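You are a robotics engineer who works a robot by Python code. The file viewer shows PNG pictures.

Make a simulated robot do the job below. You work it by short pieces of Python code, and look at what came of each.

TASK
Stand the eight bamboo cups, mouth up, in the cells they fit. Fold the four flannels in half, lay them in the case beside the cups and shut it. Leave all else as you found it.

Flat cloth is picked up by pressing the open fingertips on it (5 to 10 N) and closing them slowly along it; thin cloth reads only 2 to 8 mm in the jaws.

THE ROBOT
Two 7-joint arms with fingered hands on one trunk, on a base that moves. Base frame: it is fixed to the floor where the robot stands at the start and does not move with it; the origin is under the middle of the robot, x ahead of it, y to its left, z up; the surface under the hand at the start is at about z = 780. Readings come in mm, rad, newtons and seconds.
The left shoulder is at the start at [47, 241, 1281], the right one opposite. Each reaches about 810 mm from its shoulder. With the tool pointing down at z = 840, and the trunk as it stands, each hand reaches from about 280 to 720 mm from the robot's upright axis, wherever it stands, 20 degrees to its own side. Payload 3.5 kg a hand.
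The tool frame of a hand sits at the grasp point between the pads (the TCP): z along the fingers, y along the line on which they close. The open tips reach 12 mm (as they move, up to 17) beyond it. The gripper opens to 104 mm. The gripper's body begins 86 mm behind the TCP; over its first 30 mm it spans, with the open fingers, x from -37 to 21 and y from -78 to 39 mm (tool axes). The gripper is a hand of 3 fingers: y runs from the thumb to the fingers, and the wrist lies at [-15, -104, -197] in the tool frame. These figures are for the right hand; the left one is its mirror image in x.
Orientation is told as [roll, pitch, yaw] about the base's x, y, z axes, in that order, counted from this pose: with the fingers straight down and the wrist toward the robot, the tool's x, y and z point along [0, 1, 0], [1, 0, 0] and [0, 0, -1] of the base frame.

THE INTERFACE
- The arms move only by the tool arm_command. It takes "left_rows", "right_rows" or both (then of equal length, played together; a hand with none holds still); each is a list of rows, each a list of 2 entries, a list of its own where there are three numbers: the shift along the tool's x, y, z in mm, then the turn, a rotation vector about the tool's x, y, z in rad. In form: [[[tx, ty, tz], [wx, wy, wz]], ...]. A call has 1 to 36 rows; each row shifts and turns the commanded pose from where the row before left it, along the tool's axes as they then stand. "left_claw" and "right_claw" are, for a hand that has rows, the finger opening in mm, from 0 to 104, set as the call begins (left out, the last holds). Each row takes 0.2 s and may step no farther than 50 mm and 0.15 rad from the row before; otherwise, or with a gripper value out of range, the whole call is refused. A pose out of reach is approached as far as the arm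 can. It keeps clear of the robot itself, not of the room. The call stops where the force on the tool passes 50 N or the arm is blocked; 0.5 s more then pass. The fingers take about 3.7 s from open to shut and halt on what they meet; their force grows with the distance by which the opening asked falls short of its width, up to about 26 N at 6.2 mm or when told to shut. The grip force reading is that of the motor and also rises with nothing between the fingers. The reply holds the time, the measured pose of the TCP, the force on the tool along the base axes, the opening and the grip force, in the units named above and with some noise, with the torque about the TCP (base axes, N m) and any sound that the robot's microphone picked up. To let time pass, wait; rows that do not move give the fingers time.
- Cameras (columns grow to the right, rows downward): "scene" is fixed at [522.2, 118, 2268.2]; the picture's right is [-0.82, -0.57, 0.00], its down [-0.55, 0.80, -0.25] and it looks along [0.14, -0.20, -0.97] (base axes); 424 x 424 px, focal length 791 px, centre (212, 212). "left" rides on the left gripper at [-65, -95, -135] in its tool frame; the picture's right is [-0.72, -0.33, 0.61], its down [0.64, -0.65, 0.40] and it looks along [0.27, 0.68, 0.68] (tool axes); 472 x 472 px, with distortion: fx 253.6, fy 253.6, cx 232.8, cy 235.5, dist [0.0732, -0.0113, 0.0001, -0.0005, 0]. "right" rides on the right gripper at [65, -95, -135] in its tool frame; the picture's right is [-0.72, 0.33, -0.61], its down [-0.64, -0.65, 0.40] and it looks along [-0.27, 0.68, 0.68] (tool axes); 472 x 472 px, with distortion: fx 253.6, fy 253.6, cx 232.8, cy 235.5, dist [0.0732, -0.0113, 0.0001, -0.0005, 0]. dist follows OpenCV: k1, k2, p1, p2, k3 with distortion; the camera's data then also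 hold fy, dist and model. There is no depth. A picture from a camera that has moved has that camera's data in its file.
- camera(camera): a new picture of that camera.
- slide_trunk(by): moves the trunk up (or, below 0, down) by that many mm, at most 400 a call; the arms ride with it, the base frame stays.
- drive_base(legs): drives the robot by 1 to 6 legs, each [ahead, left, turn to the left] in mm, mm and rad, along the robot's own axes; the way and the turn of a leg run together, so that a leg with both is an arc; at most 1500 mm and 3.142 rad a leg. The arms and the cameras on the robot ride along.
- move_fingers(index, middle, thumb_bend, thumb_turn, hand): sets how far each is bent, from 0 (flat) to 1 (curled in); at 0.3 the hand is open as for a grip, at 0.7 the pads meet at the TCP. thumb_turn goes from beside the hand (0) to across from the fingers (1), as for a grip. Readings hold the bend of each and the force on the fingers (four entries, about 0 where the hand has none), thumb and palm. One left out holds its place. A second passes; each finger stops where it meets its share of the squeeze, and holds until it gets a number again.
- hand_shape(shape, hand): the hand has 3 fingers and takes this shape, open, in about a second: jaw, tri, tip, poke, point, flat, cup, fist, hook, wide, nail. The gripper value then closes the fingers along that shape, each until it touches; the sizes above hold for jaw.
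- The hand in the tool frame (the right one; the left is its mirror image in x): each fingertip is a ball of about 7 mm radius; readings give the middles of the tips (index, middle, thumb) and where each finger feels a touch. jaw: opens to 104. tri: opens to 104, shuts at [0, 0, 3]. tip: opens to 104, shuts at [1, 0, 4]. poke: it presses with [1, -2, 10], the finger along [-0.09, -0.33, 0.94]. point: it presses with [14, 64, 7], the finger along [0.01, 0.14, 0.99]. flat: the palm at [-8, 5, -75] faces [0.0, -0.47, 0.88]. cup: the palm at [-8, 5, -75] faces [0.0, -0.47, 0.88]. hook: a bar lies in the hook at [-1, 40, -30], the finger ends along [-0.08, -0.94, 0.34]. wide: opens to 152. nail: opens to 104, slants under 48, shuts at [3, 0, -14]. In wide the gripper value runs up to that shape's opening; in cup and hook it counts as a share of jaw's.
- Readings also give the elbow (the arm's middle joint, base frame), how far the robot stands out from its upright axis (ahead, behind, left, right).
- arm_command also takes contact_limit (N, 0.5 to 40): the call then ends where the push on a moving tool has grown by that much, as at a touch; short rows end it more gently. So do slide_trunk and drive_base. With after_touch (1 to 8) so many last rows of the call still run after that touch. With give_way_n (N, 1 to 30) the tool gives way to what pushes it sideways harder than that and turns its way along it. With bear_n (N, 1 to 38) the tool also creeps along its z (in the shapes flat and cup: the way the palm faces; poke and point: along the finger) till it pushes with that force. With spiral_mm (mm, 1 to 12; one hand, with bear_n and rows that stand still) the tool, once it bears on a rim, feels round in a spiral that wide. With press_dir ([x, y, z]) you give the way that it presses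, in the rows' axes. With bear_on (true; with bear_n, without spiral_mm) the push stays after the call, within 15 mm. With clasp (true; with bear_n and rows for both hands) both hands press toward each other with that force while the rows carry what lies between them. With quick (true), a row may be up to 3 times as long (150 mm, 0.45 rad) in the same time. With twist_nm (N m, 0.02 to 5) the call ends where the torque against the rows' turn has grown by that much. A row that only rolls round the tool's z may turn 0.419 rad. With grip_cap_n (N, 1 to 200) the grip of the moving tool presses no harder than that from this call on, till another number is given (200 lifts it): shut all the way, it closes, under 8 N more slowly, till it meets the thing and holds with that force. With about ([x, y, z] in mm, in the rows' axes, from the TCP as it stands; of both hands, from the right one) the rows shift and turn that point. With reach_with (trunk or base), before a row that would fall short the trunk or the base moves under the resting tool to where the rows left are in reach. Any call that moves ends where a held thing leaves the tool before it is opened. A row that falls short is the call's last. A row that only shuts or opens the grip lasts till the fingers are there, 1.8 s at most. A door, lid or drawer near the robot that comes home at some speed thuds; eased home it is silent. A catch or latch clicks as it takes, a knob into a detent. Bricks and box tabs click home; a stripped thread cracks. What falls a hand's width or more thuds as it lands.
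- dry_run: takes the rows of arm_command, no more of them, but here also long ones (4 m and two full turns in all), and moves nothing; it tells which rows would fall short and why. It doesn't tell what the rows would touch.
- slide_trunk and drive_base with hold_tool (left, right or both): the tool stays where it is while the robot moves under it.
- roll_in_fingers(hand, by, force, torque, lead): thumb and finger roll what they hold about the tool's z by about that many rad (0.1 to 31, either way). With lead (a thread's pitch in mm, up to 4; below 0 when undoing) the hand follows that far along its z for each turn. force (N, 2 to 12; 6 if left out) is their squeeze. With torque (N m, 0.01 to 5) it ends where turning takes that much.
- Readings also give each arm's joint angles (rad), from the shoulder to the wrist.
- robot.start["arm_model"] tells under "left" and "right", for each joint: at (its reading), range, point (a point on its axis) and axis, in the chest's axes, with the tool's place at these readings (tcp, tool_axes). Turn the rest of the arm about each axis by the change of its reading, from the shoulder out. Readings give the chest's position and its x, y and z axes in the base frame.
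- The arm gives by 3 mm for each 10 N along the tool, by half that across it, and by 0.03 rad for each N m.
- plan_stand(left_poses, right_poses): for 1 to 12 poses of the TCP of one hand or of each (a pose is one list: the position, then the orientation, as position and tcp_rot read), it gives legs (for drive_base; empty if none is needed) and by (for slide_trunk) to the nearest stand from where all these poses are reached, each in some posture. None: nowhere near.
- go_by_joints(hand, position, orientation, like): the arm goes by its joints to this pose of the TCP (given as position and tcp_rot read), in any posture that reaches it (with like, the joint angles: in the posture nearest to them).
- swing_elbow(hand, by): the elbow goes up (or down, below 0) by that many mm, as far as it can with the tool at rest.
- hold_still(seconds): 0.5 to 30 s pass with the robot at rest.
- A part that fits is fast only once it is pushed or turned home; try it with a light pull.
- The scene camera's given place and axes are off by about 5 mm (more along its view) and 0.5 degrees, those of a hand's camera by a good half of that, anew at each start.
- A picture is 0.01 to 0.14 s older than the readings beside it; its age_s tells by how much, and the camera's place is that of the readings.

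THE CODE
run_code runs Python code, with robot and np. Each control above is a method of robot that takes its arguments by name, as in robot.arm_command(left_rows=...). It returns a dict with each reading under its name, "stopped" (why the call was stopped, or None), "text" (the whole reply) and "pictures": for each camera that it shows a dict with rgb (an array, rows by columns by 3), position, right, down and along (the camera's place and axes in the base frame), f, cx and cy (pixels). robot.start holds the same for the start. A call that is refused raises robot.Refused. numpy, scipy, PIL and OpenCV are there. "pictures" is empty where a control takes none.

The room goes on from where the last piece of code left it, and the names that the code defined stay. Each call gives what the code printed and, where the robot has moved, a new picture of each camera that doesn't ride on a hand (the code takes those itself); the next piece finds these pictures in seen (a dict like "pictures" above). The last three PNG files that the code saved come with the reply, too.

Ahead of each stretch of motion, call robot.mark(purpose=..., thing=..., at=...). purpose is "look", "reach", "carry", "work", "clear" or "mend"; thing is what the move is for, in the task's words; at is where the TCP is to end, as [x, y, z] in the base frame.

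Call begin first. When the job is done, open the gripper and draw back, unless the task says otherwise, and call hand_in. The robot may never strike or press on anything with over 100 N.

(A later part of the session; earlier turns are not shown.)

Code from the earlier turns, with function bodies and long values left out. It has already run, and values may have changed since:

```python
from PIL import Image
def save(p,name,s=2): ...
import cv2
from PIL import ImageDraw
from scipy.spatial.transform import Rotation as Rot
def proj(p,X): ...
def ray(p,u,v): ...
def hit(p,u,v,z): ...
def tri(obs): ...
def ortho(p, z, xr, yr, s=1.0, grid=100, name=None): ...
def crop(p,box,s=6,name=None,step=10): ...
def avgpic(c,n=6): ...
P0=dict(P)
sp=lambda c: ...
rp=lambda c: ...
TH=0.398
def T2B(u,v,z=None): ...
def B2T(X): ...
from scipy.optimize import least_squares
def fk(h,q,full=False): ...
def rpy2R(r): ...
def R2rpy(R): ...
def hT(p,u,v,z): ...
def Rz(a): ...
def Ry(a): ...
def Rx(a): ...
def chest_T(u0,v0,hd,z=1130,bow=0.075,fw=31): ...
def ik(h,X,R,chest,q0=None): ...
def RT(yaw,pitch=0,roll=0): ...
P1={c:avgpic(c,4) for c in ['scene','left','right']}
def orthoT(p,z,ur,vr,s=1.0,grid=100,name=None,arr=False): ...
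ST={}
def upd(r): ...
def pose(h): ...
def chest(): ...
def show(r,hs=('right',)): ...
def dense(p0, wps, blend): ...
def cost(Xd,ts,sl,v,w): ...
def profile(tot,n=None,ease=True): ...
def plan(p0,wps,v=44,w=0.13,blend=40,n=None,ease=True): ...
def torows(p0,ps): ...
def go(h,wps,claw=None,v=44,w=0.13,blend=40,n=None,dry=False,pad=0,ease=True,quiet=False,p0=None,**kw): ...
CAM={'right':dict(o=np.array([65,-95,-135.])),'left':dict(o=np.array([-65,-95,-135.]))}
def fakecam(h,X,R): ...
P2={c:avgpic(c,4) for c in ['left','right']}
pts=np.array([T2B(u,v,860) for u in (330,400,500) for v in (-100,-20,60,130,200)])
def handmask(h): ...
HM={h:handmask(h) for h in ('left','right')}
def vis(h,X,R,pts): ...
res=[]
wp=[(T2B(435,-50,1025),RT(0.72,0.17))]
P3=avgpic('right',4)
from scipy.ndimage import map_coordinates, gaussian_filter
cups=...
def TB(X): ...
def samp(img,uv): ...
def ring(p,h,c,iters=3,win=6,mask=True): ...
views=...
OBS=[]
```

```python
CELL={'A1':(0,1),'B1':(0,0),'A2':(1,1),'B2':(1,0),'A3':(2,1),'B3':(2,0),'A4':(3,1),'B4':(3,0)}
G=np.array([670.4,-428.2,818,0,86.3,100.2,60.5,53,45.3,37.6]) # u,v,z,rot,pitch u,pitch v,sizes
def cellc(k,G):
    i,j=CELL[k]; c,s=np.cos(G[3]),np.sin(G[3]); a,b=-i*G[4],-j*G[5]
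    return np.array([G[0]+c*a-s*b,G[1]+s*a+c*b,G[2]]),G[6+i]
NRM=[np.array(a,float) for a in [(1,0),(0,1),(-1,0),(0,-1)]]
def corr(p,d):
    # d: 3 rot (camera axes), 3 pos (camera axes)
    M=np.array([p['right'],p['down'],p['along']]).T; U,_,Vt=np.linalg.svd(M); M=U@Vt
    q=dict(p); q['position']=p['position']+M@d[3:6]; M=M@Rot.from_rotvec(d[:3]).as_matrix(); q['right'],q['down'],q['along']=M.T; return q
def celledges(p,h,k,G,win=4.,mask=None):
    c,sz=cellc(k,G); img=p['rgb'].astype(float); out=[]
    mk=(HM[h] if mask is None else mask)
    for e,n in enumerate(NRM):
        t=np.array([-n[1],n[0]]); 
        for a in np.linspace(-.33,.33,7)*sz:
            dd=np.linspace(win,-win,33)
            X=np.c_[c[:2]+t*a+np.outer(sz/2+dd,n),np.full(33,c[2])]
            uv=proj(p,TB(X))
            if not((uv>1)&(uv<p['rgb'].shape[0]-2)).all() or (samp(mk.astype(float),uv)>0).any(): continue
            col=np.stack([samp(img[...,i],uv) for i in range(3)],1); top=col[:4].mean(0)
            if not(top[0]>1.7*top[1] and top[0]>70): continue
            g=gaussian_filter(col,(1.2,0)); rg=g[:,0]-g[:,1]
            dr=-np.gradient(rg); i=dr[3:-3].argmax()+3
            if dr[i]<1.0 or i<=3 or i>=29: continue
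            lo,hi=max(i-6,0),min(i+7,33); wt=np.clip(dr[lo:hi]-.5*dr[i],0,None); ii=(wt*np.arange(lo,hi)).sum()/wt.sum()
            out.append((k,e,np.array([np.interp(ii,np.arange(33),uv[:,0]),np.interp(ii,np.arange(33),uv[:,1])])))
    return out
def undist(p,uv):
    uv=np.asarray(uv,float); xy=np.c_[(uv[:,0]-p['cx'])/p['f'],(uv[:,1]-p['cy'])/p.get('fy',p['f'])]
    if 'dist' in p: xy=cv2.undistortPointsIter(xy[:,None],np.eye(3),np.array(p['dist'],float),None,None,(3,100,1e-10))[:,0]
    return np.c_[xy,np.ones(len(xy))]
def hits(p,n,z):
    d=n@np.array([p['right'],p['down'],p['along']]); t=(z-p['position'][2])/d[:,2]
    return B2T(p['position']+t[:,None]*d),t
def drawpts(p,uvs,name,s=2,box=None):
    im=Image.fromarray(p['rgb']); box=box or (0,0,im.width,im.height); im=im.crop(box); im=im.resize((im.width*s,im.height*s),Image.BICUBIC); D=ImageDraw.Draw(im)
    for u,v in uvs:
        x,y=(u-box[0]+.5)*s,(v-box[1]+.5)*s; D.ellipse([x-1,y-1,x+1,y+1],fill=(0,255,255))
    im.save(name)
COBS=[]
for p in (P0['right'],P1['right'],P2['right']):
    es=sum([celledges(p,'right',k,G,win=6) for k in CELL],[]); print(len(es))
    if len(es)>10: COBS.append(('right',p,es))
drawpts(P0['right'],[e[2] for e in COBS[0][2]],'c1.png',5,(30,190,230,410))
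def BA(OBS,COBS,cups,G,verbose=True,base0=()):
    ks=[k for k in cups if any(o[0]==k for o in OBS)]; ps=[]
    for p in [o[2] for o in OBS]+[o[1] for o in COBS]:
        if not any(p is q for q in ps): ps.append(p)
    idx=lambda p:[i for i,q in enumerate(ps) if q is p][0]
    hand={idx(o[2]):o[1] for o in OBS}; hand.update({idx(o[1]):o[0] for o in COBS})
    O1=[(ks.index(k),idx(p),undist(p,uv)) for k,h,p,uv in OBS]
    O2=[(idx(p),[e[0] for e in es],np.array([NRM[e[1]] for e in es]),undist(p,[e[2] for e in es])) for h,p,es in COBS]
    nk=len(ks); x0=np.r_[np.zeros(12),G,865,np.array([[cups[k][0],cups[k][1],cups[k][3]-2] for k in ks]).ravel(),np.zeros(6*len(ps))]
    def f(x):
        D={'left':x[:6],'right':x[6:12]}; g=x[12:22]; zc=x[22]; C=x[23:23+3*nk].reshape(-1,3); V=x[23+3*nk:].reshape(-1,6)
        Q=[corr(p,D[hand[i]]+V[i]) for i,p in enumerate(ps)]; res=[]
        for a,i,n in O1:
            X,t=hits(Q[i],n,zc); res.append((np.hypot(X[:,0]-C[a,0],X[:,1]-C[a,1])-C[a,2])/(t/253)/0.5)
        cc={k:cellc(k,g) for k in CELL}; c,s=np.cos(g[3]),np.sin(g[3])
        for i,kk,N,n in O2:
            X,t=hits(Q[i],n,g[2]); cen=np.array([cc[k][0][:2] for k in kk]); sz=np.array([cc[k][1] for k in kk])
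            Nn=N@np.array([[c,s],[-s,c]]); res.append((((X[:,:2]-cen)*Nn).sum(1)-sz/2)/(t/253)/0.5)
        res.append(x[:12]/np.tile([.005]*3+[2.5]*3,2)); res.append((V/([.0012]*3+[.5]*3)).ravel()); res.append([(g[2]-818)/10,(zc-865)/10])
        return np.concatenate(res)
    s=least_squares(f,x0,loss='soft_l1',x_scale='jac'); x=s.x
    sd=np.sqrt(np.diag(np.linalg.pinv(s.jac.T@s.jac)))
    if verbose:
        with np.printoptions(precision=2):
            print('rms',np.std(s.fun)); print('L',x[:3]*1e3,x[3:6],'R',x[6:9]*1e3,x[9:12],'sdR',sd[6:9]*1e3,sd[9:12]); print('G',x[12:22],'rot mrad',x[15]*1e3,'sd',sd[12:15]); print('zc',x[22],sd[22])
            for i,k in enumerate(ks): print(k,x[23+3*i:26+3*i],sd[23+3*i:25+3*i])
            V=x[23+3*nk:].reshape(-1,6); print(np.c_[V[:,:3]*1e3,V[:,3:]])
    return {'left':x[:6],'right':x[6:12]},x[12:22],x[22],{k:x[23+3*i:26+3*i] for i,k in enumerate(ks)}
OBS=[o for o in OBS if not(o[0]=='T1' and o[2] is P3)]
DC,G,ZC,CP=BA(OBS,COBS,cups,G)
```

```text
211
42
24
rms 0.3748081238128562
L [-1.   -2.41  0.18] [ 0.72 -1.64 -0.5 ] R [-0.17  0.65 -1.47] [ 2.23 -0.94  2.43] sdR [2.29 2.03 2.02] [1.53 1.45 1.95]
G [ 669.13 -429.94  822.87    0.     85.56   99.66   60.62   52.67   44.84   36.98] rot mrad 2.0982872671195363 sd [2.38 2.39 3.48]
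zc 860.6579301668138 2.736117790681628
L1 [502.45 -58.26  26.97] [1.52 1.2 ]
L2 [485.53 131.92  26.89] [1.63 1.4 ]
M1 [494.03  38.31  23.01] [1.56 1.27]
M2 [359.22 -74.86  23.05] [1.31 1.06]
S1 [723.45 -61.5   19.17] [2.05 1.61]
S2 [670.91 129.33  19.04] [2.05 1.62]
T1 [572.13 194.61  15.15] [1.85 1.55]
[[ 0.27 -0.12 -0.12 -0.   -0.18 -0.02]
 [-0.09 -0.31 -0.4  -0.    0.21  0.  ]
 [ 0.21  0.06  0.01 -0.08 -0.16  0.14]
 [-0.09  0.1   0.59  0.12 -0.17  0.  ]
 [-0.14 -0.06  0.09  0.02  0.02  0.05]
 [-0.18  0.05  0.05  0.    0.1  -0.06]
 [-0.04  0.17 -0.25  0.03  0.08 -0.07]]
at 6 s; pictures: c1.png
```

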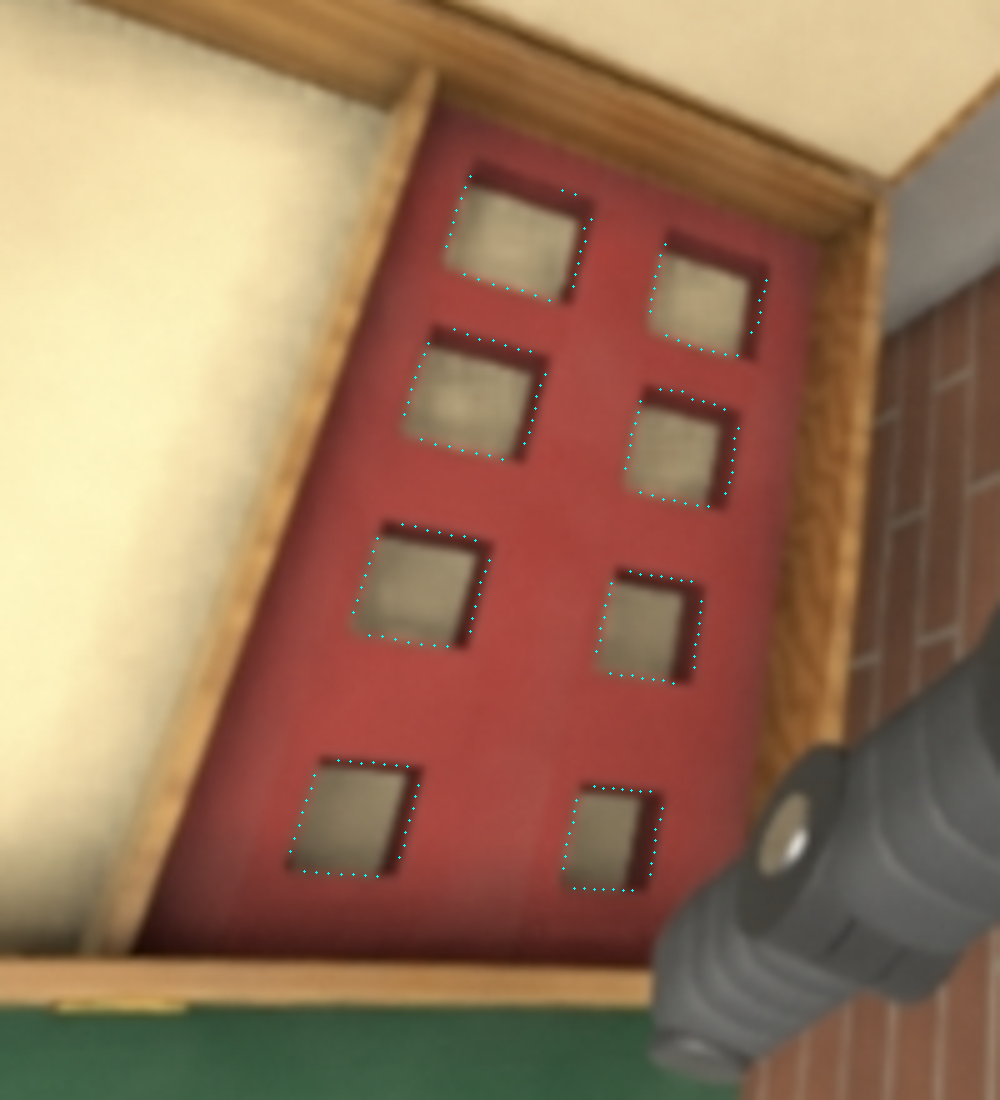

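```python
for k in CP: cups[k]=[CP[k][0],CP[k][1],ZC,CP[k][2]+2]
o=ring(corr(P3,DC['right']),'right',[383,189,ZC,17],win=4); print('T2',o and o[0])
def tcp_for(c,R,z,off=(-2,0)):
    X=T2B(c[0],c[1],z); return X-R@np.array([off[0],off[1],0])
R=RT(0.25); X=tcp_for(cups['L1'],R,843)
robot.mark(purpose='reach',thing='large bamboo cup',at=list(X))
r=go('right',[(X+[0,0,70],R),(X,R)],claw=80,v=36,blend=30)
P4=avgpic('right',4); save(P4,'r.png')
```

```text
T2 [383.8 193.3  19.2]
t=7.9 stopped=None
 right T=[501.4 -55.6 843. ] rpyT=[0.002, 0.0, 0.255] F=[-0.2  0.   0.1] w=81.1 g=0.0 ff=[0.0, 0.1, 0.0, 0.0, 0.0, 0.0] q=[1.014, 0.892, -1.244, 2.217, 0.475, -1.388, 1.229] 
 ["right joints allow a turn about the tool's z of: [1.745, -4.014]"]
at 8 s; pictures: scene, r.png
```

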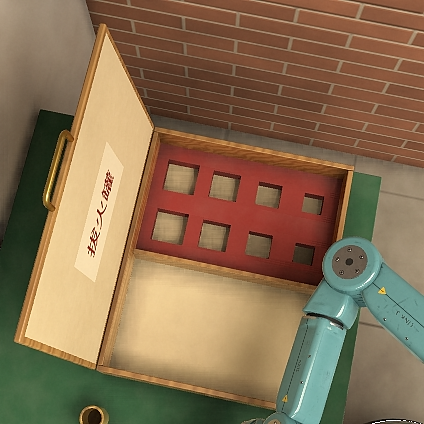

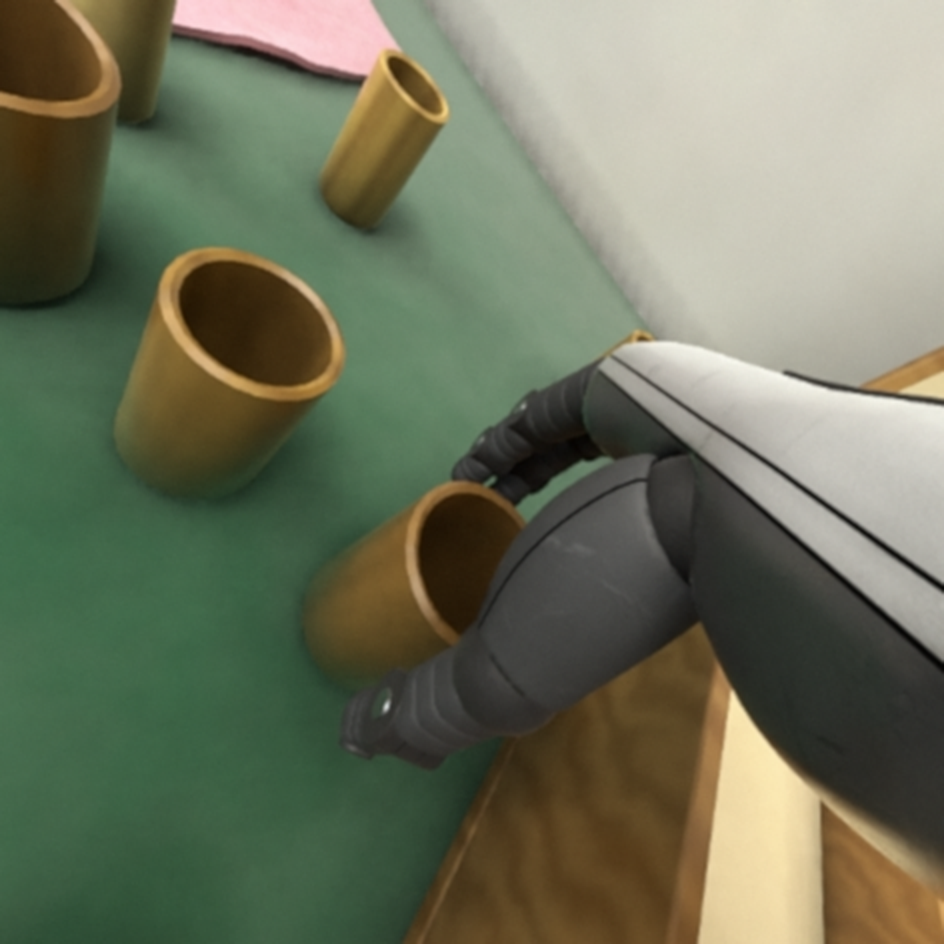

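```python
def addrings(p,h,ks,win=5):
    out=[]
    for k in ks:
        o=ring(corr(p,DC[h]),h,cups[k],win=win)
        if o is not None and len(o[1])>15: print(k,o[0],len(o[1]),round(o[2],2)); out.append((k,h,p,o[1]))
    return out
new=addrings(P4,'right',['L1','M1','S2','L2'])
drawpts(P4,np.concatenate([o[3] for o in new]),'c1.png',3,(0,0,330,350))
OBS+=new
DC,G,ZC,CP=BA(OBS,COBS,cups,G)
for k in CP: cups[k]=[CP[k][0],CP[k][1],ZC,CP[k][2]+2]
X,R=pose('right'); print('cup in tool',R.T@(T2B(*cups['L1'][:3])-X))
```

```text
L1 [503.7 -58.2  27.5] 18 0.12
M1 [494.6  39.1  22.9] 48 0.35
S2 [671.9 130.6  19.5] 33 0.44
rms 0.4588098566723246
L [-0.72 -2.49  0.22] [ 0.42 -1.98 -0.61] R [ 0.3   0.23 -0.54] [ 2.84 -0.59  2.49] sdR [1.89 1.71 1.79] [1.38 1.28 1.78]
G [ 669.73 -430.34  822.21    0.     85.7    99.75   60.69   52.75   44.9    37.02] rot mrad 1.701814927960993 sd [1.98 2.23 3.08]
zc 861.049225080484 2.232258299870018
L1 [502.87 -58.34  26.95] [1.22 1.12]
L2 [485.93 131.85  26.89] [1.35 1.18]
M1 [494.33  38.27  22.93] [1.26 1.13]
M2 [359.64 -74.92  23.03] [1.16 0.98]
S1 [723.78 -61.61  19.17] [1.47 1.51]
S2 [671.31 129.21  19.1 ] [1.54 1.44]
T1 [572.52 194.55  15.16] [1.48 1.3 ]
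[[ 0.22 -0.14  0.03 -0.01 -0.15  0.  ]
 [ 0.12 -0.12 -0.53  0.02  0.17  0.07]
 [ 0.49  0.19 -0.04 -0.08 -0.25  0.24]
 [ 0.09  0.2   0.19  0.15 -0.32 -0.03]
 [-0.11 -0.04  0.02  0.02  0.01  0.04]
 [-0.14  0.05 -0.03  0.01  0.07 -0.06]
 [-0.67 -0.41  0.62 -0.04  0.25 -0.13]
 [-0.07  0.14 -0.25  0.02  0.09 -0.06]]
cup in tool [ -3.    0.7 -18.1]
at 8 s; pictures: c1.png
```

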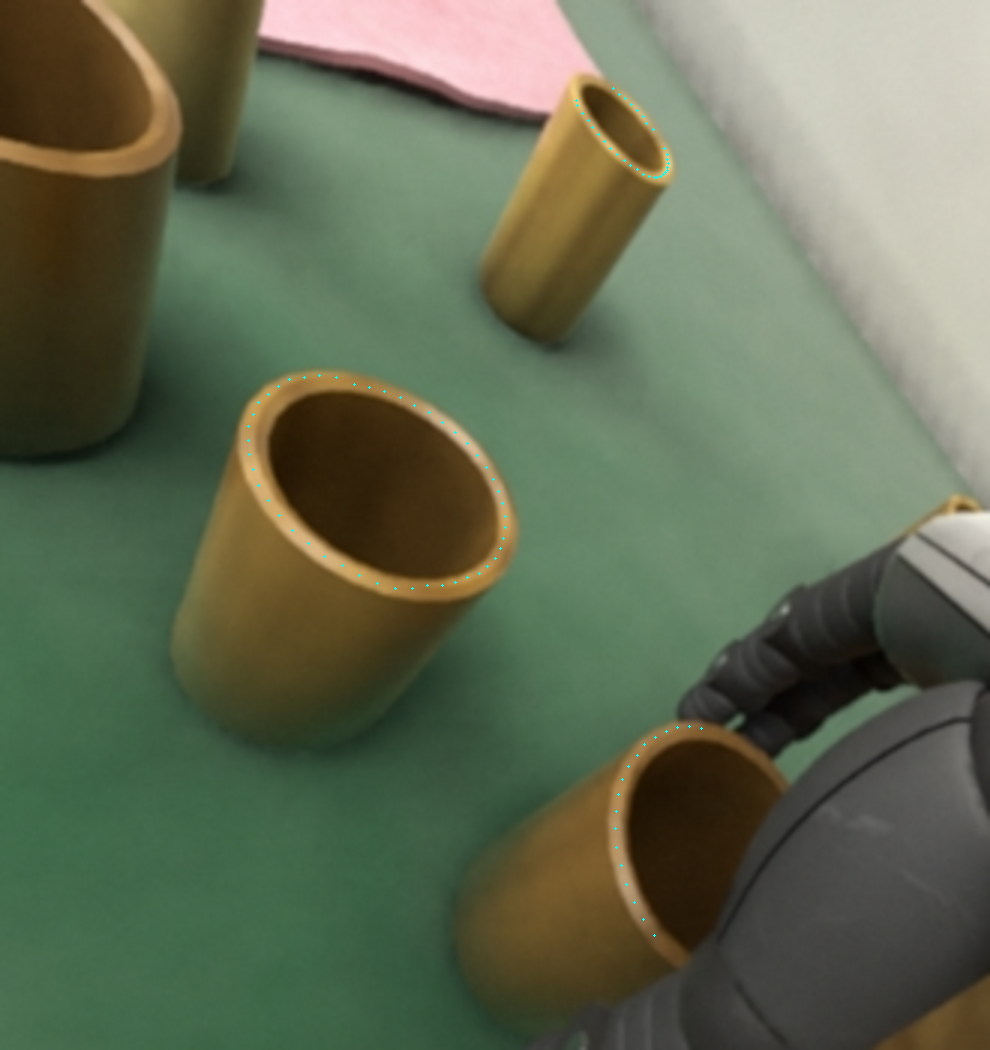

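```python
Z=[[0,0,0],[0,0,0]]
robot.mark(purpose='reach',thing='large bamboo cup',at=list(pose('right')[0]))
r=upd(robot.arm_command(right_rows=[Z],right_claw=0,grip_cap_n=12)); show(r); print(ST['right_fingertips'])
P5=avgpic('right',4); crop(P5,(120,200,330,400),5,'c1.png')
```

```text
t=10.1 stopped=None
 right T=[501.4 -55.8 843.3] rpyT=[0.002, 0.0, 0.257] F=[-0.3  0.1  0.2] w=48.4 g=11.7 ff=[7.1, 4.5, 0.0, 0.1, 11.4, 0.0] q=[1.014, 0.894, -1.244, 2.218, 0.476, -1.388, 1.227] 
 ['left_mean force: [0.17, -0.3, 0.13]', 'right_mean force: [-0.06, -0.09, 0.13]', 'right_touch: [[5.3, 24.1, 3.9], [-9.6, 26.1, 4.3], [-0.7, -29.5, 3.0]]', "right joints allow a turn about the tool's z of: [1.745, -4.014]"]
[[5.7, 28.4, 4.3], [-11.2, 31.1, 4.8], [-0.3, -34.3, 3.3]]
at 10 s; pictures: scene, c1.png
```

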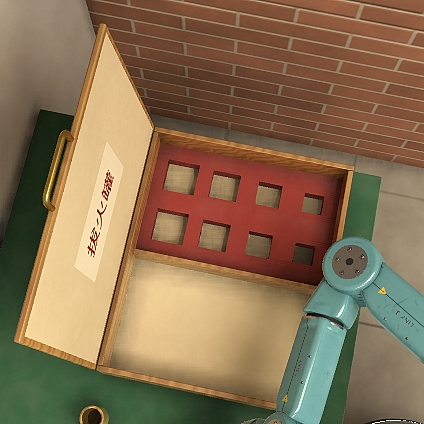

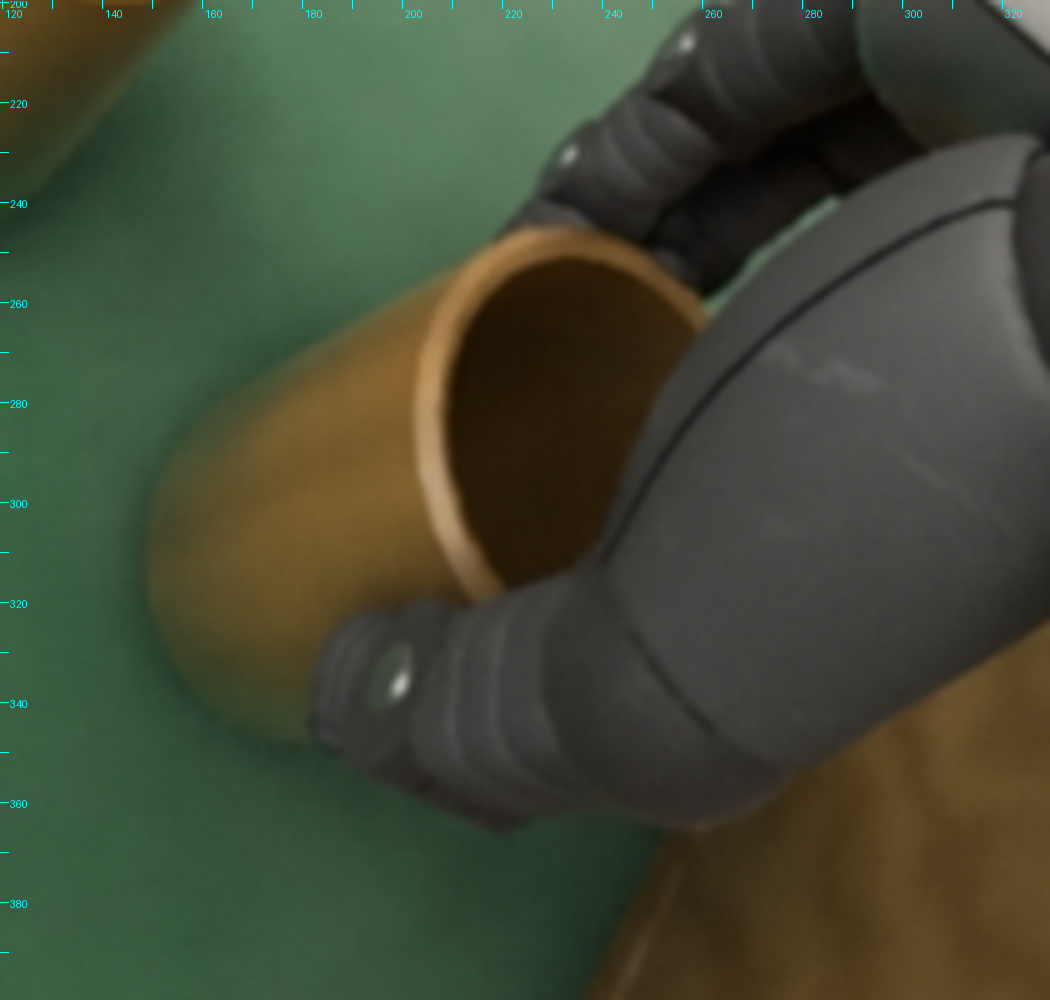

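```python
X0,R0_=pose('right'); print(R0_.T@(T2B(*ring(corr(P5,DC['right']),'right',cups['L1'])[0][:2],ZC)-X0))
Rp=RT(-0.85); c,_=cellc('A1',G); Xp=tcp_for(c,Rp,903,(-3,-2))
wp=[(X0+[0,0,135],RT(0.15)),(Xp+[0,0,75],Rp),(Xp,Rp)]
go('right',wp,dry=True,blend=[35,35])
robot.mark(purpose='carry',thing='large bamboo cup',at=list(Xp-[0,0,50]))
r=go('right',wp,blend=[35,35],v=40)
P6=avgpic('right',4); save(P6,'r.png')
```

```text
[ -6.9  -1.8 -17.8]
18 rows: every row is in reach
right fingertips at the last pose, as now bent (base frame): [[854.0, -236.0, 899.0], [848.0, -252.0, 899.0], [793.0, -213.0, 900.0]]
t=14.3 stopped=None
 right T=[ 671.9 -530.9  902.7] rpyT=[-0.004, 0.0, -0.852] F=[-0.7  0.1 -0.1] w=47.7 g=12.2 ff=[7.3, 5.3, 0.1, 0.0, 11.9, 0.0] q=[1.157, 1.178, -0.922, 1.025, 0.819, -1.148, 0.951] 
 ['right_touch: [[4.9, 23.8, 3.8], [-8.9, 26.7, 4.6], [-2.4, -29.7, 2.7]]', "right joints allow a turn about the tool's z of: [0.698, -1.047]"]
at 14 s; pictures: scene, r.png
```

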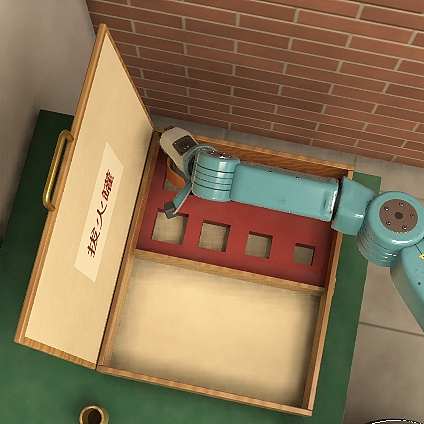

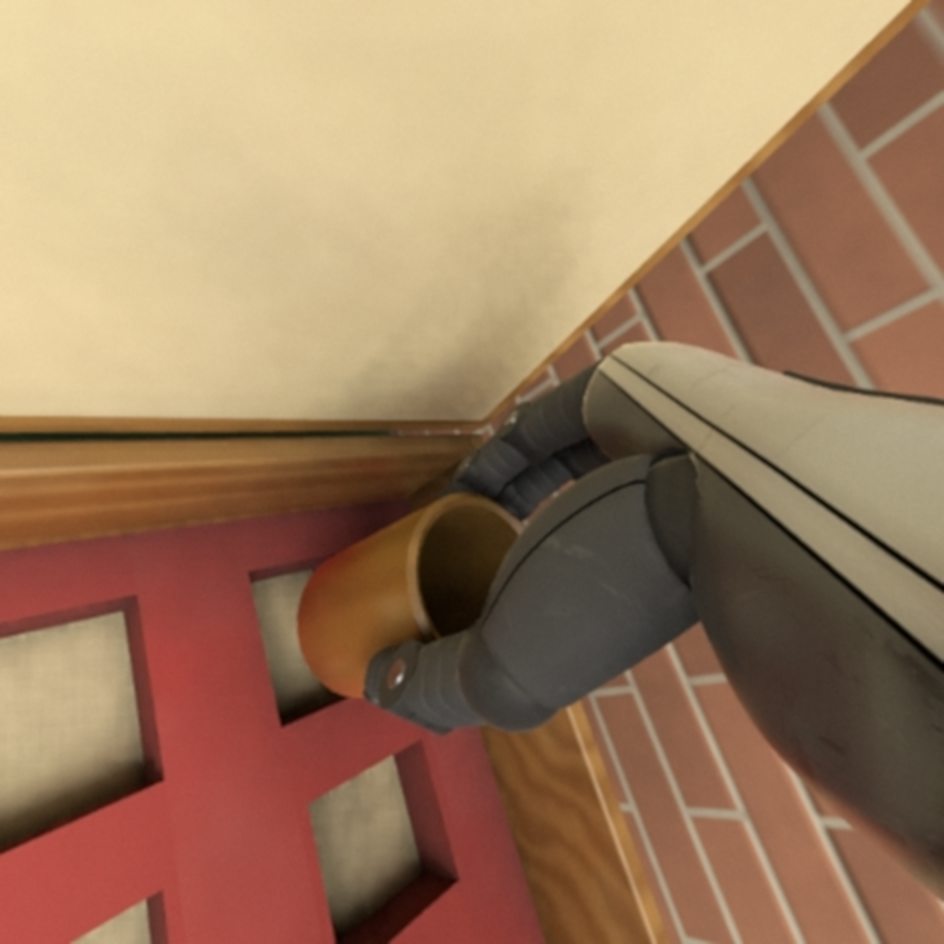

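```python
def cupmask(p,h,X,R,cp,rad,H=80,grow=5):
    pts=cupcircle(X,R,cp,rad,0).tolist()+cupcircle(X,R,cp,rad,H).tolist()
    uv=proj(p,np.array(pts)); m=np.zeros((472,472),np.uint8); cv2.fillConvexPoly(m,cv2.convexHull(uv.astype(np.int32)),1)
    return cv2.dilate(m,np.ones((2*grow+1,)*2,np.uint8))
def cupcircle(X,R,cp,rad,d,an=None):
    # cp: x,y,z of rim centre in tool, slope x, slope y ; d: depth below the rim
    an=np.linspace(0,2*np.pi,72,endpoint=False) if an is None else an
    a=np.array([cp[3],cp[4],1.]); a/=np.linalg.norm(a); e1=np.cross([0,1,0],a); e1/=np.linalg.norm(e1); e2=np.cross(a,e1)
    L=np.array(cp[:3])+a*d+rad*(np.outer(np.cos(an),e1)+np.outer(np.sin(an),e2))
    return X+L@R.T
def greymask(p):
    im=cv2.GaussianBlur(p['rgb'],(3,3),0).astype(float); mx=im.max(2); mn=im.min(2)
    g=((mx-mn)/(mx+1)<0.3)&(mx<125); g[:215]=0; g[:,:165]=0
    m=g.astype(np.uint8); m=cv2.morphologyEx(m,cv2.MORPH_OPEN,np.ones((3,3),np.uint8)); return cv2.dilate(m,np.ones((7,7),np.uint8))
def camtool(p,h):
    M=np.array([p['right'],p['down'],p['along']]).T; R=M@np.linalg.inv(CAM[h]['M']); U,_,Vt=np.linalg.svd(R); R=U@Vt
    return p['position']-R@CAM[h]['o'],R
def cupfit(p,h,rad,cp0,H=80,name='c1.png',zsd=0.7):
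    X,R=pose(h); q=corr(p,DC[h]); img=p['rgb'].astype(float); lum=img@[.5,.4,.1]; gm=greymask(p).astype(float)
    hue=(img[...,1]-img[...,2])/(img[...,0]+img[...,1]+10); rg=(img[...,0]-img[...,1])/(img[...,0]+img[...,1]+10)
    cp=np.array(cp0,float); an=np.linspace(0,2*np.pi,72,endpoint=False)
    def outline(cp):
        pts=np.concatenate([proj(q,cupcircle(X,R,cp,rad,d,np.linspace(0,2*np.pi,180,endpoint=False))) for d in (1,H-.7)]).astype(np.float32)
        return cv2.convexHull(pts)
    for it,win in enumerate((5,3,2.5)):
        rr=np.linspace(-win,win,31); uv=np.stack([proj(q,cupcircle(X,R,cp,rad-1.7+a,0)) for a in rr],1)
        pr=gaussian_filter(samp(lum,uv),(0,2)); i=pr.argmax(1)
        ok=(i>2)&(i<28)&(pr.max(1)-pr[:,0]>15)&~(samp(gm,uv[np.arange(72),i])>0)&~(samp(HM[h].astype(float),uv[np.arange(72),i])>0)
        rp=uv[np.arange(72),i][ok]
        hull=outline(cp)[:,0].astype(float); cen=hull.mean(0); rimc=proj(q,X+R@cp[:3]); rimpoly=proj(q,cupcircle(X,R,cp,rad+3,0)).astype(np.float32)
        hp=np.r_[hull,hull[:1]]; L=np.r_[0,np.cumsum(np.linalg.norm(np.diff(hp,axis=0),axis=1))]; sp_=[]
        at=lambda s:np.array([np.interp(s%L[-1],L,hp[:,0]),np.interp(s%L[-1],L,hp[:,1])])
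        for s in np.arange(0,L[-1],3):
            a=at(s); t=at(s+1)-at(s-1); n=np.array([t[1],-t[0]]); n/=np.linalg.norm(n); n*=np.sign(n@(a-cen))
            if cv2.pointPolygonTest(rimpoly,tuple(map(float,a)),False)>0: continue
            w=(7,4,3)[it]; l=a+np.outer(np.linspace(-w,w,29),n)
            if (samp(gm,l)>0).any() or (samp(HM[h].astype(float),a[None])>0).any(): continue
            col=gaussian_filter(np.stack([samp(img[...,c],l) for c in range(3)],1),(1.5,0)); g=np.linalg.norm(np.gradient(col,axis=0),axis=1); j=g.argmax()
            if j<2 or j>26 or g[j]<0.9*w/3: continue
            sp_.append(l[j])
        sp_=np.array(sp_); rn=undist(q,rp)@np.array([q['right'],q['down'],q['along']])@R; oc=R.T@(q['position']-X)
        def f(c):
            a=np.array([c[3],c[4],1.]); t=((c[:3]-oc)@a)/(rn@a); Y=oc+rn*t[:,None]
            r1=(np.linalg.norm(Y-c[:3],axis=1)-(rad-1.7))/.4
            o=outline(c); r2=np.array([cv2.pointPolygonTest(o,tuple(map(float,a)),True) for a in sp_])/.6
            return np.r_[r1,r2,(c[2]-cp0[2])/zsd*2,c[3]/.05,c[4]/.05]
        s=least_squares(f,cp,loss='cauchy',diff_step=None,jac=lambda c:np.array([(f(c+e)-f(c-e))/(2*e.max()) for e in np.diag([.2,.2,.2,.003,.003])]).T); cp=s.x
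    foot=cp[:3]+H*np.array([cp[3],cp[4],1])/np.linalg.norm([cp[3],cp[4],1])
    print('cup rim',cp[:3],'slope',np.round(cp[3:],3).tolist(),'foot in tool',foot,'n',len(rp),len(sp_),'med',np.median(np.abs(s.fun)).round(2))
    return cp,foot,np.r_[rp,sp_],outline(cp)[:,0]
def overlay(p,h,cp,rad,pts,hull,k,G,name='c1.png',box=(90,220,290,420),s=5,es=()):
    q=corr(p,DC[h]); im=Image.fromarray(p['rgb']).crop(box); im=im.resize((im.width*s,im.height*s),Image.BICUBIC); D=ImageDraw.Draw(im)
    f=lambda a:((a[0]-box[0]+.5)*s,(a[1]-box[1]+.5)*s)
    D.line([f(a) for a in list(hull)+[hull[0]]],fill=(255,255,255))
    for a in list(pts)+[e[2] for e in es]: x,y=f(a); D.ellipse([x-2,y-2,x+2,y+2],fill=(0,255,255))
    for kk in CELL:
        c,sz=cellc(kk,G); cs=np.array([(1,1),(1,-1),(-1,-1),(-1,1),(1,1)])*sz/2
        L=np.concatenate([np.linspace(cs[i],cs[i+1],8) for i in range(4)]); uv=proj(q,TB(np.c_[L+c[:2],np.full(len(L),c[2])]))
        if (np.abs(uv)<900).all(): D.line([f(a) for a in uv],fill=(255,255,0))
    im.save(name)
cp,foot,pts,hull=cupfit(P6,'right',28.4,[-5,-2,-18,0,0])
X,R=pose('right'); q=corr(P6,DC['right'])
mk=np.maximum(np.maximum(HM['right'],cupmask(q,'right',X,R,cp,28.4)),greymask(P6))
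es=sum([celledges(q,'right',k,G,win=6,mask=mk) for k in CELL],[]); print(len(es))
overlay(P6,'right',cp,28.4,pts,hull,'A1',G,box=(0,220,280,472),s=4,es=es)
print('foot T',B2T(X+R@foot),'cell',cellc('A1',G))
```

```text
cup rim [ -2.  -10.2 -28.8] slope [0.003, 0.089] foot in tool [-1.8 -3.1 50.9] n 21 46 med 0.34
37
foot T [ 668.4 -529.9  851.8] cell (array([ 669.9, -530.1,  822.2]), np.float64(60.69349599360513))
at 14 s; pictures: c1.png
```

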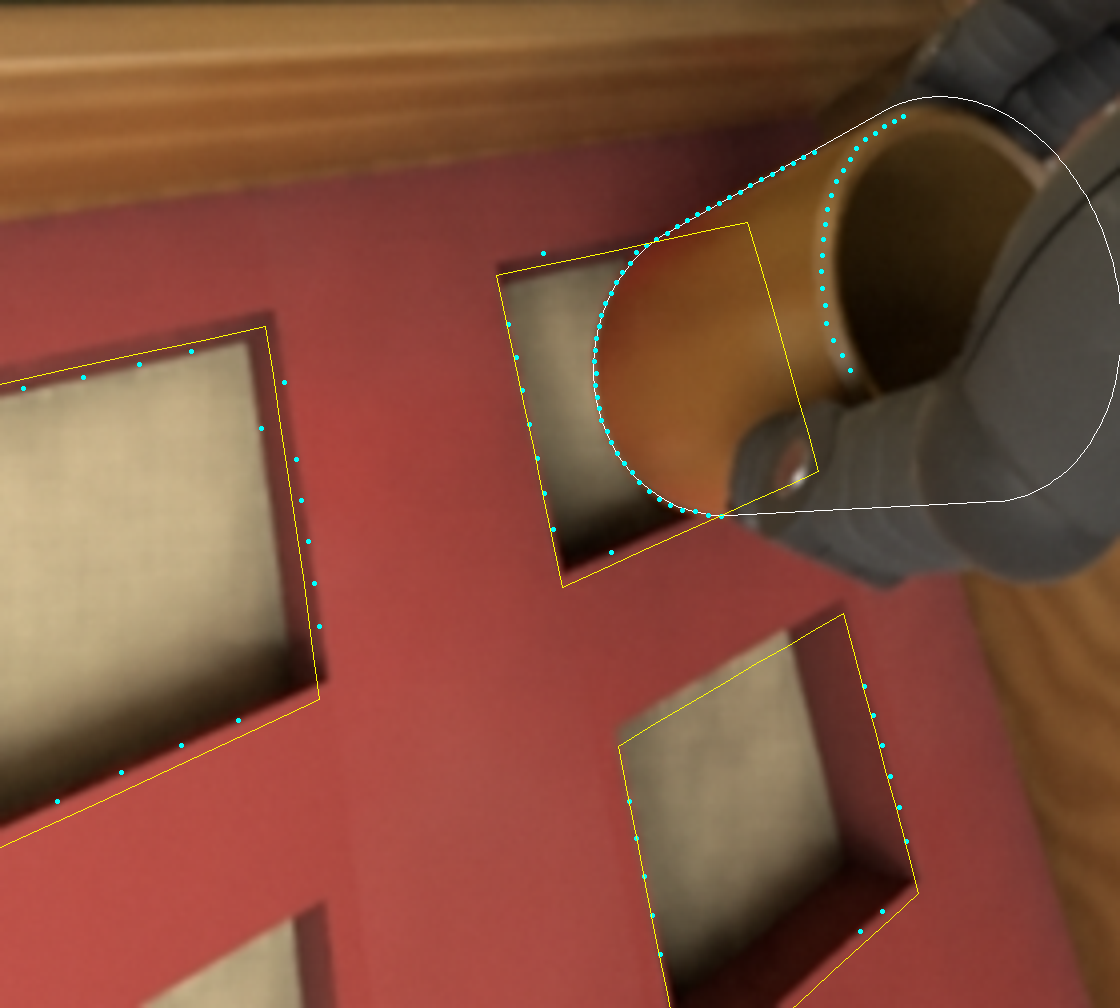

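```python
G1=G.copy(); G1[0]+=3.5; G1[1]-=0.5
es=sum([celledges(q,'right',k,G1,win=2.5,mask=mk) for k in CELL],[]); print(len(es))
# redo the far views with a narrower window and no biased far edges
COBS=[]
for p in (P0['right'],P1['right'],P2['right']):
    e_=sum([celledges(corr(p,DC['right']),'right',k,G,win=4.5) for k in CELL],[]); print(len(e_)); COBS.append(('right',p,e_))
COBS.append(('right',P6,es))
DC,G,ZC,CP=BA(OBS,COBS,cups,G)
overlay(P6,'right',cp,28.4,pts,hull,'A1',G,box=(0,220,280,472),s=4,es=es)
# standing cup M1 in the close picture: outline for several heights
q4=corr(P4,DC['right']); box=(40,110,190,260); s=7
im=Image.fromarray(P4['rgb']).crop(box).resize((150*s,150*s),Image.BICUBIC); D=ImageDraw.Draw(im); an=np.linspace(0,2*np.pi,90)
for z,rad,col in [(ZC,24.7,(255,255,255)),(780,24.7,(255,0,0)),(786,24.7,(0,255,255))]:
    uv=proj(q4,TB(np.c_[CP['M1'][0]+rad*np.cos(an),CP['M1'][1]+rad*np.sin(an),np.full(90,z)])); D.line([((a-box[0]+.5)*s,(b-box[1]+.5)*s) for a,b in uv],fill=col)
im.save('c2.png')
```

```text
44
206
35
33
rms 0.4842889521847579
L [-0.96 -2.68  0.2 ] [ 0.8  -2.78 -0.14] R [ 1.19 -0.24 -0.37] [3.64 0.23 3.25] sdR [1.53 1.45 1.69] [1.34 1.14 1.69]
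G [ 671.39 -432.43  820.37    0.     86.03   99.89   61.46   53.65   45.09   37.14] rot mrad 0.5798135324481655 sd [0.92 1.08 2.2 ]
zc 860.4779980472387 2.2463011863262787
L1 [503.7  -59.15  26.96] [0.92 0.88]
L2 [486.68 131.21  26.91] [1.19 0.97]
M1 [495.11  37.53  22.95] [1.04 0.91]
M2 [360.41 -75.8   23.05] [0.86 0.77]
S1 [724.74 -62.28  19.18] [1.16 1.23]
S2 [672.18 128.66  19.12] [1.35 1.18]
T1 [573.32 194.01  15.18] [1.33 1.09]
[[ 0.3  -0.53 -0.01 -0.08 -0.21  0.1 ]
 [ 0.19  0.19 -0.93  0.02 -0.05 -0.06]
 [ 1.02 -0.07  0.39  0.   -0.09  0.5 ]
 [-0.07  0.13 -0.03  0.09 -0.12 -0.16]
 [-0.14  0.13  0.02  0.06  0.01  0.  ]
 [-0.21  0.22  0.    0.05  0.1  -0.11]
 [-1.02 -0.74  0.32 -0.16 -0.    0.06]
 [-0.06  0.99  0.18  0.15  0.04 -0.03]
 [ 0.01 -0.41 -0.12 -0.02  0.25 -0.09]]
at 14 s; pictures: c1.png, c2.png
```

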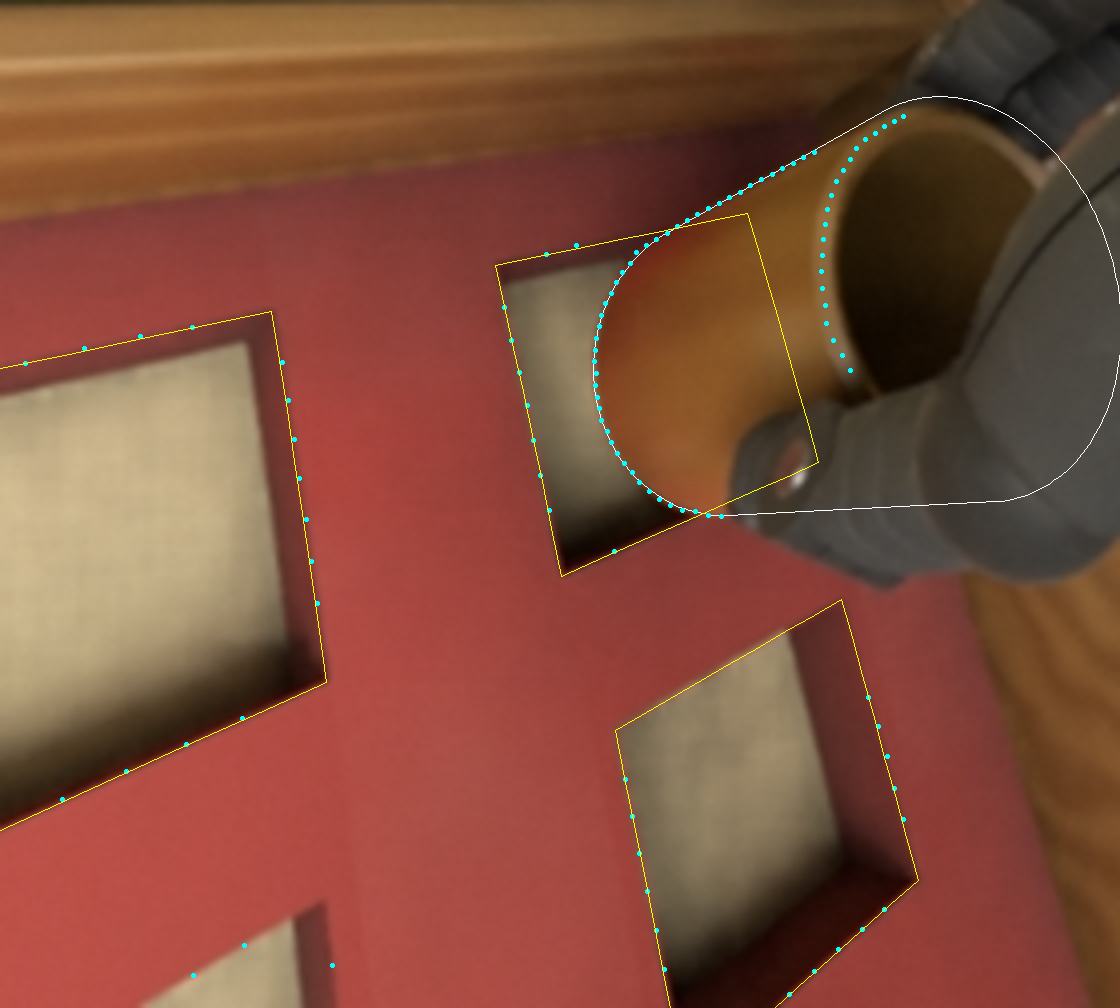

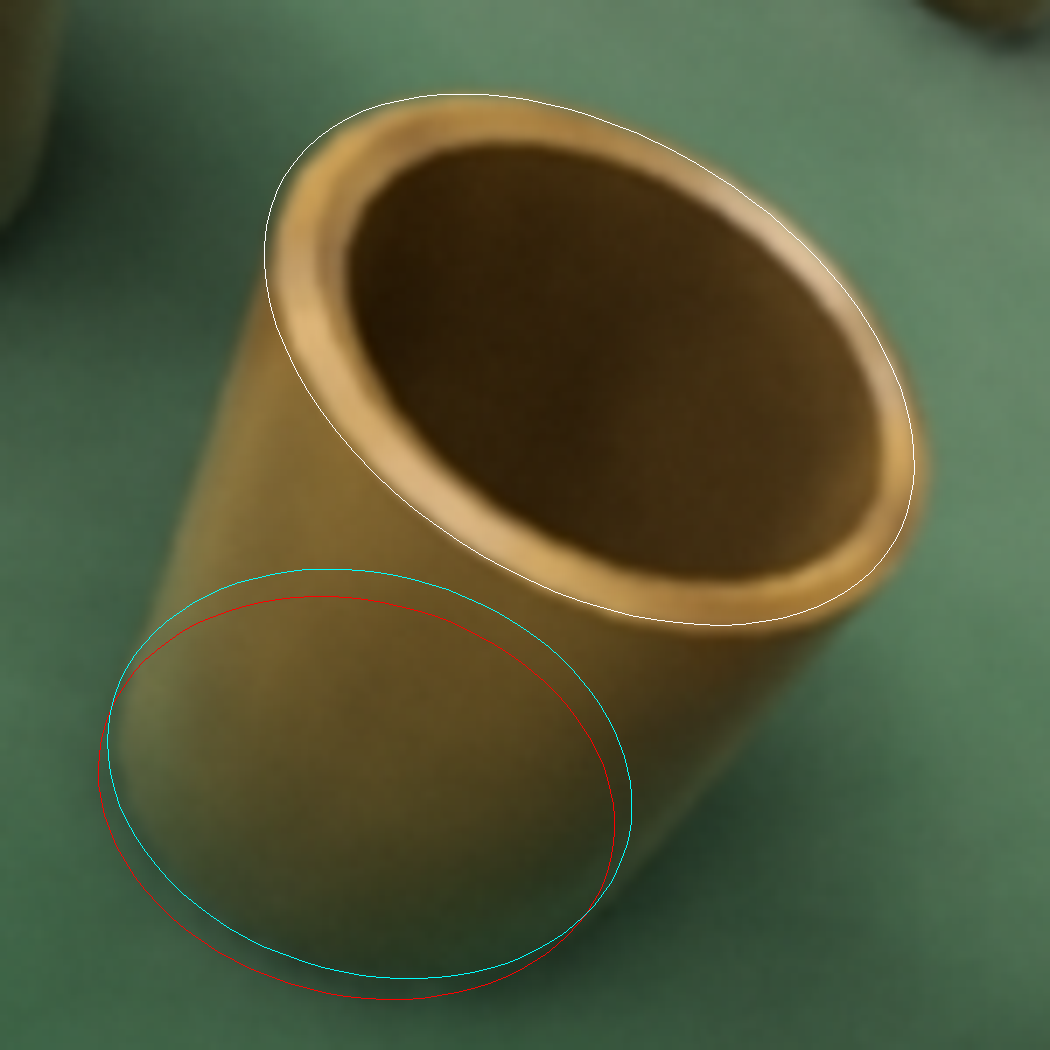

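```python
for k in CP: cups[k]=[CP[k][0],CP[k][1],ZC,CP[k][2]+1.9]
X,R=pose('right')
for H,rad in [(74,28.8),(76,28.8),(78,28.8)]:
    cp,foot,pts,hull=cupfit(P6,'right',rad,[-6,-2,-17.3,0,0],H=H,zsd=0.1)
    print(H,'foot T',B2T(X+R@foot),'cell',cellc('A1',G))
cp,foot,pts,hull=cupfit(P6,'right',28.8,[-6,-2,-17.3,0,0],H=76,zsd=0.1)
overlay(P6,'right',cp,28.4,pts,hull,'A1',G,box=(110,220,290,400),s=6,es=es)
print(ST['right_fingertips'])
```

```text
cup rim [ -6.8  -3.  -17.3] slope [0.039, 0.024] foot in tool [-3.8 -1.2 56.6] n 21 46 med 0.37
74 foot T [ 668.1 -532.7  846.1] cell (array([ 671.4, -532.3,  820.4]), np.float64(61.45696643443285))
cup rim [ -6.8  -2.8 -17.3] slope [0.034, 0.033] foot in tool [-4.2 -0.3 58.6] n 21 45 med 0.39
76 foot T [ 668.4 -533.7  844.1] cell (array([ 671.4, -532.3,  820.4]), np.float64(61.45696643443285))
cup rim [ -6.9  -2.6 -17.3] slope [0.029, 0.042] foot in tool [-4.6  0.6 60.6] n 21 45 med 0.46
78 foot T [ 668.7 -534.6  842.1] cell (array([ 671.4, -532.3,  820.4]), np.float64(61.45696643443285))
cup rim [ -6.8  -2.8 -17.3] slope [0.034, 0.033] foot in tool [-4.2 -0.3 58.6] n 21 45 med 0.39
[[6.3, 27.8, 4.7], [-10.7, 30.5, 4.7], [-0.3, -34.3, 3.3]]
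at 14 s; pictures: c1.png
```

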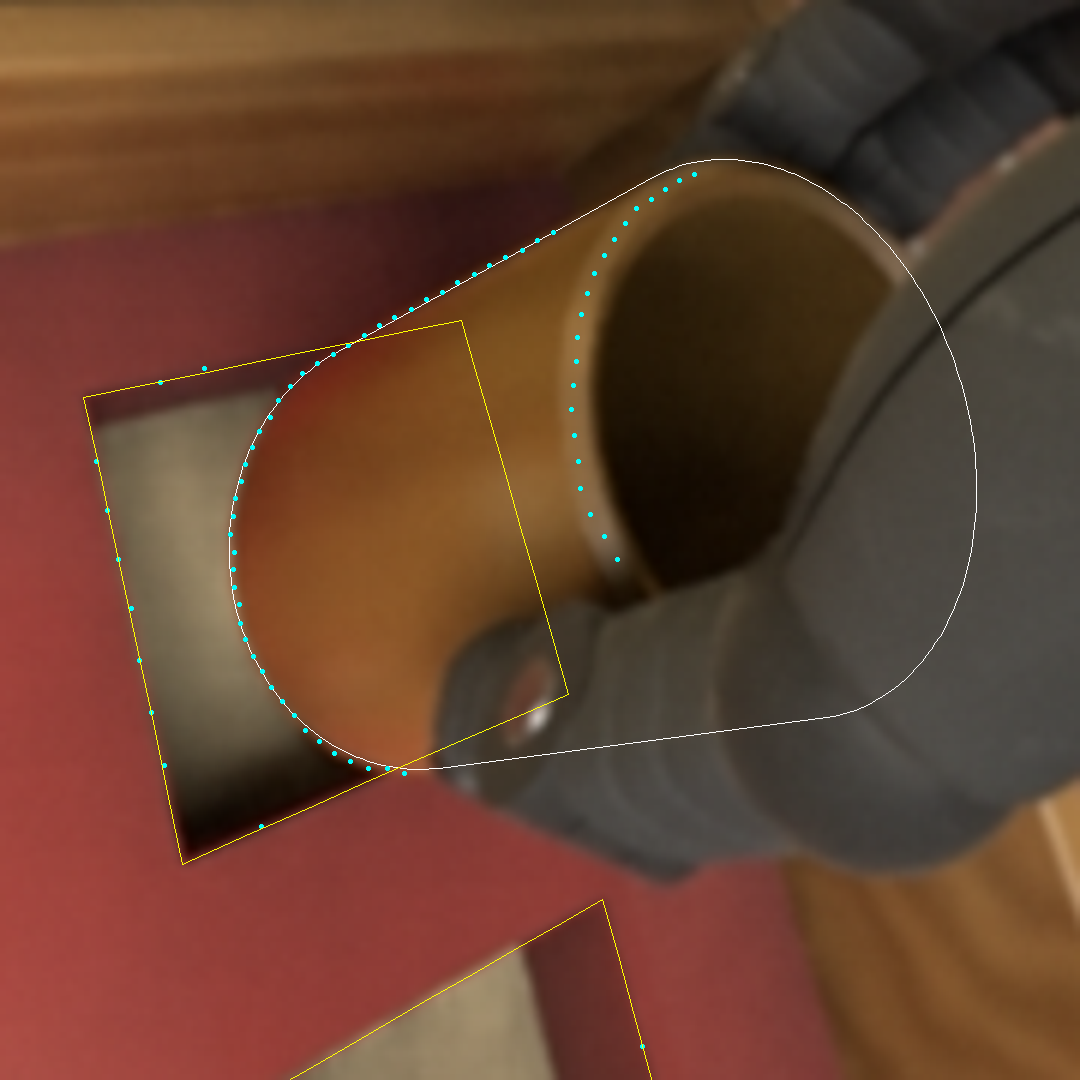

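```python
def lower(h,k,cp,foot,zend=785,lim=4,dxy=(0,0)):
    X,R=pose(h); c,_=cellc(k,G); F=B2T(X+R@foot); ax=np.array([cp[3],cp[4],1.]); F2=B2T(X+R@(foot-10*ax))
    d=c[:2]-F2[:2]+dxy; dB=T2B(d[0],d[1],0); X1=X+dB+[0,0,min(c[2]+6-F[2],-2)]; X2=X+dB+[0,0,zend-F[2]]
    n=max(1,int(np.ceil((X[2]-X1[2])/9))); ps=[(X+(X1-X)*(i+1)/n,R) for i in range(n)]
    n=int(np.ceil((X1[2]-X2[2])/5)); ps+=[(X1+(X2-X1)*(i+1)/n,R) for i in range(n)]
    r=upd(robot.arm_command(**{h+'_rows':torows((X,R),ps)},contact_limit=lim)); show(r,(h,))
    X,R=pose(h); print('shift',d,'foot now',B2T(X+R@foot)); return r
r=lower('right','A1',cp,foot)
P7=avgpic('right',2); save(P7,'r.png')
```

```text
t=17.4 stopped=stopped in row 11 (right hand): the force on the tool changed by as much as was asked; the commanded pose now lies on the row's line, as far along as the tool got
 right T=[ 675.9 -529.3  852.4] rpyT=[-0.004, 0.0, -0.852] F=[0.2 0.6 0.4] w=48.0 g=12.0 ff=[7.1, 5.1, 0.0, 0.0, 11.6, 0.0] q=[1.086, 1.105, -0.925, 0.918, 0.792, -1.035, 0.972] 
 ['right_touch: [[5.0, 24.0, 3.7], [-9.0, 25.2, 3.6], [0.2, -30.2, 2.6]]', "right joints allow a turn about the tool's z of: [0.524, -0.873]", "stopped in row 11 (right hand): the force on the tool changed by as much as was asked; the commanded pose now lies on the row's line, as far along as the tool got"]
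shift [3.5 1.3] foot now [ 672.3 -532.1  793.8]
at 17 s; pictures: scene, r.png
```

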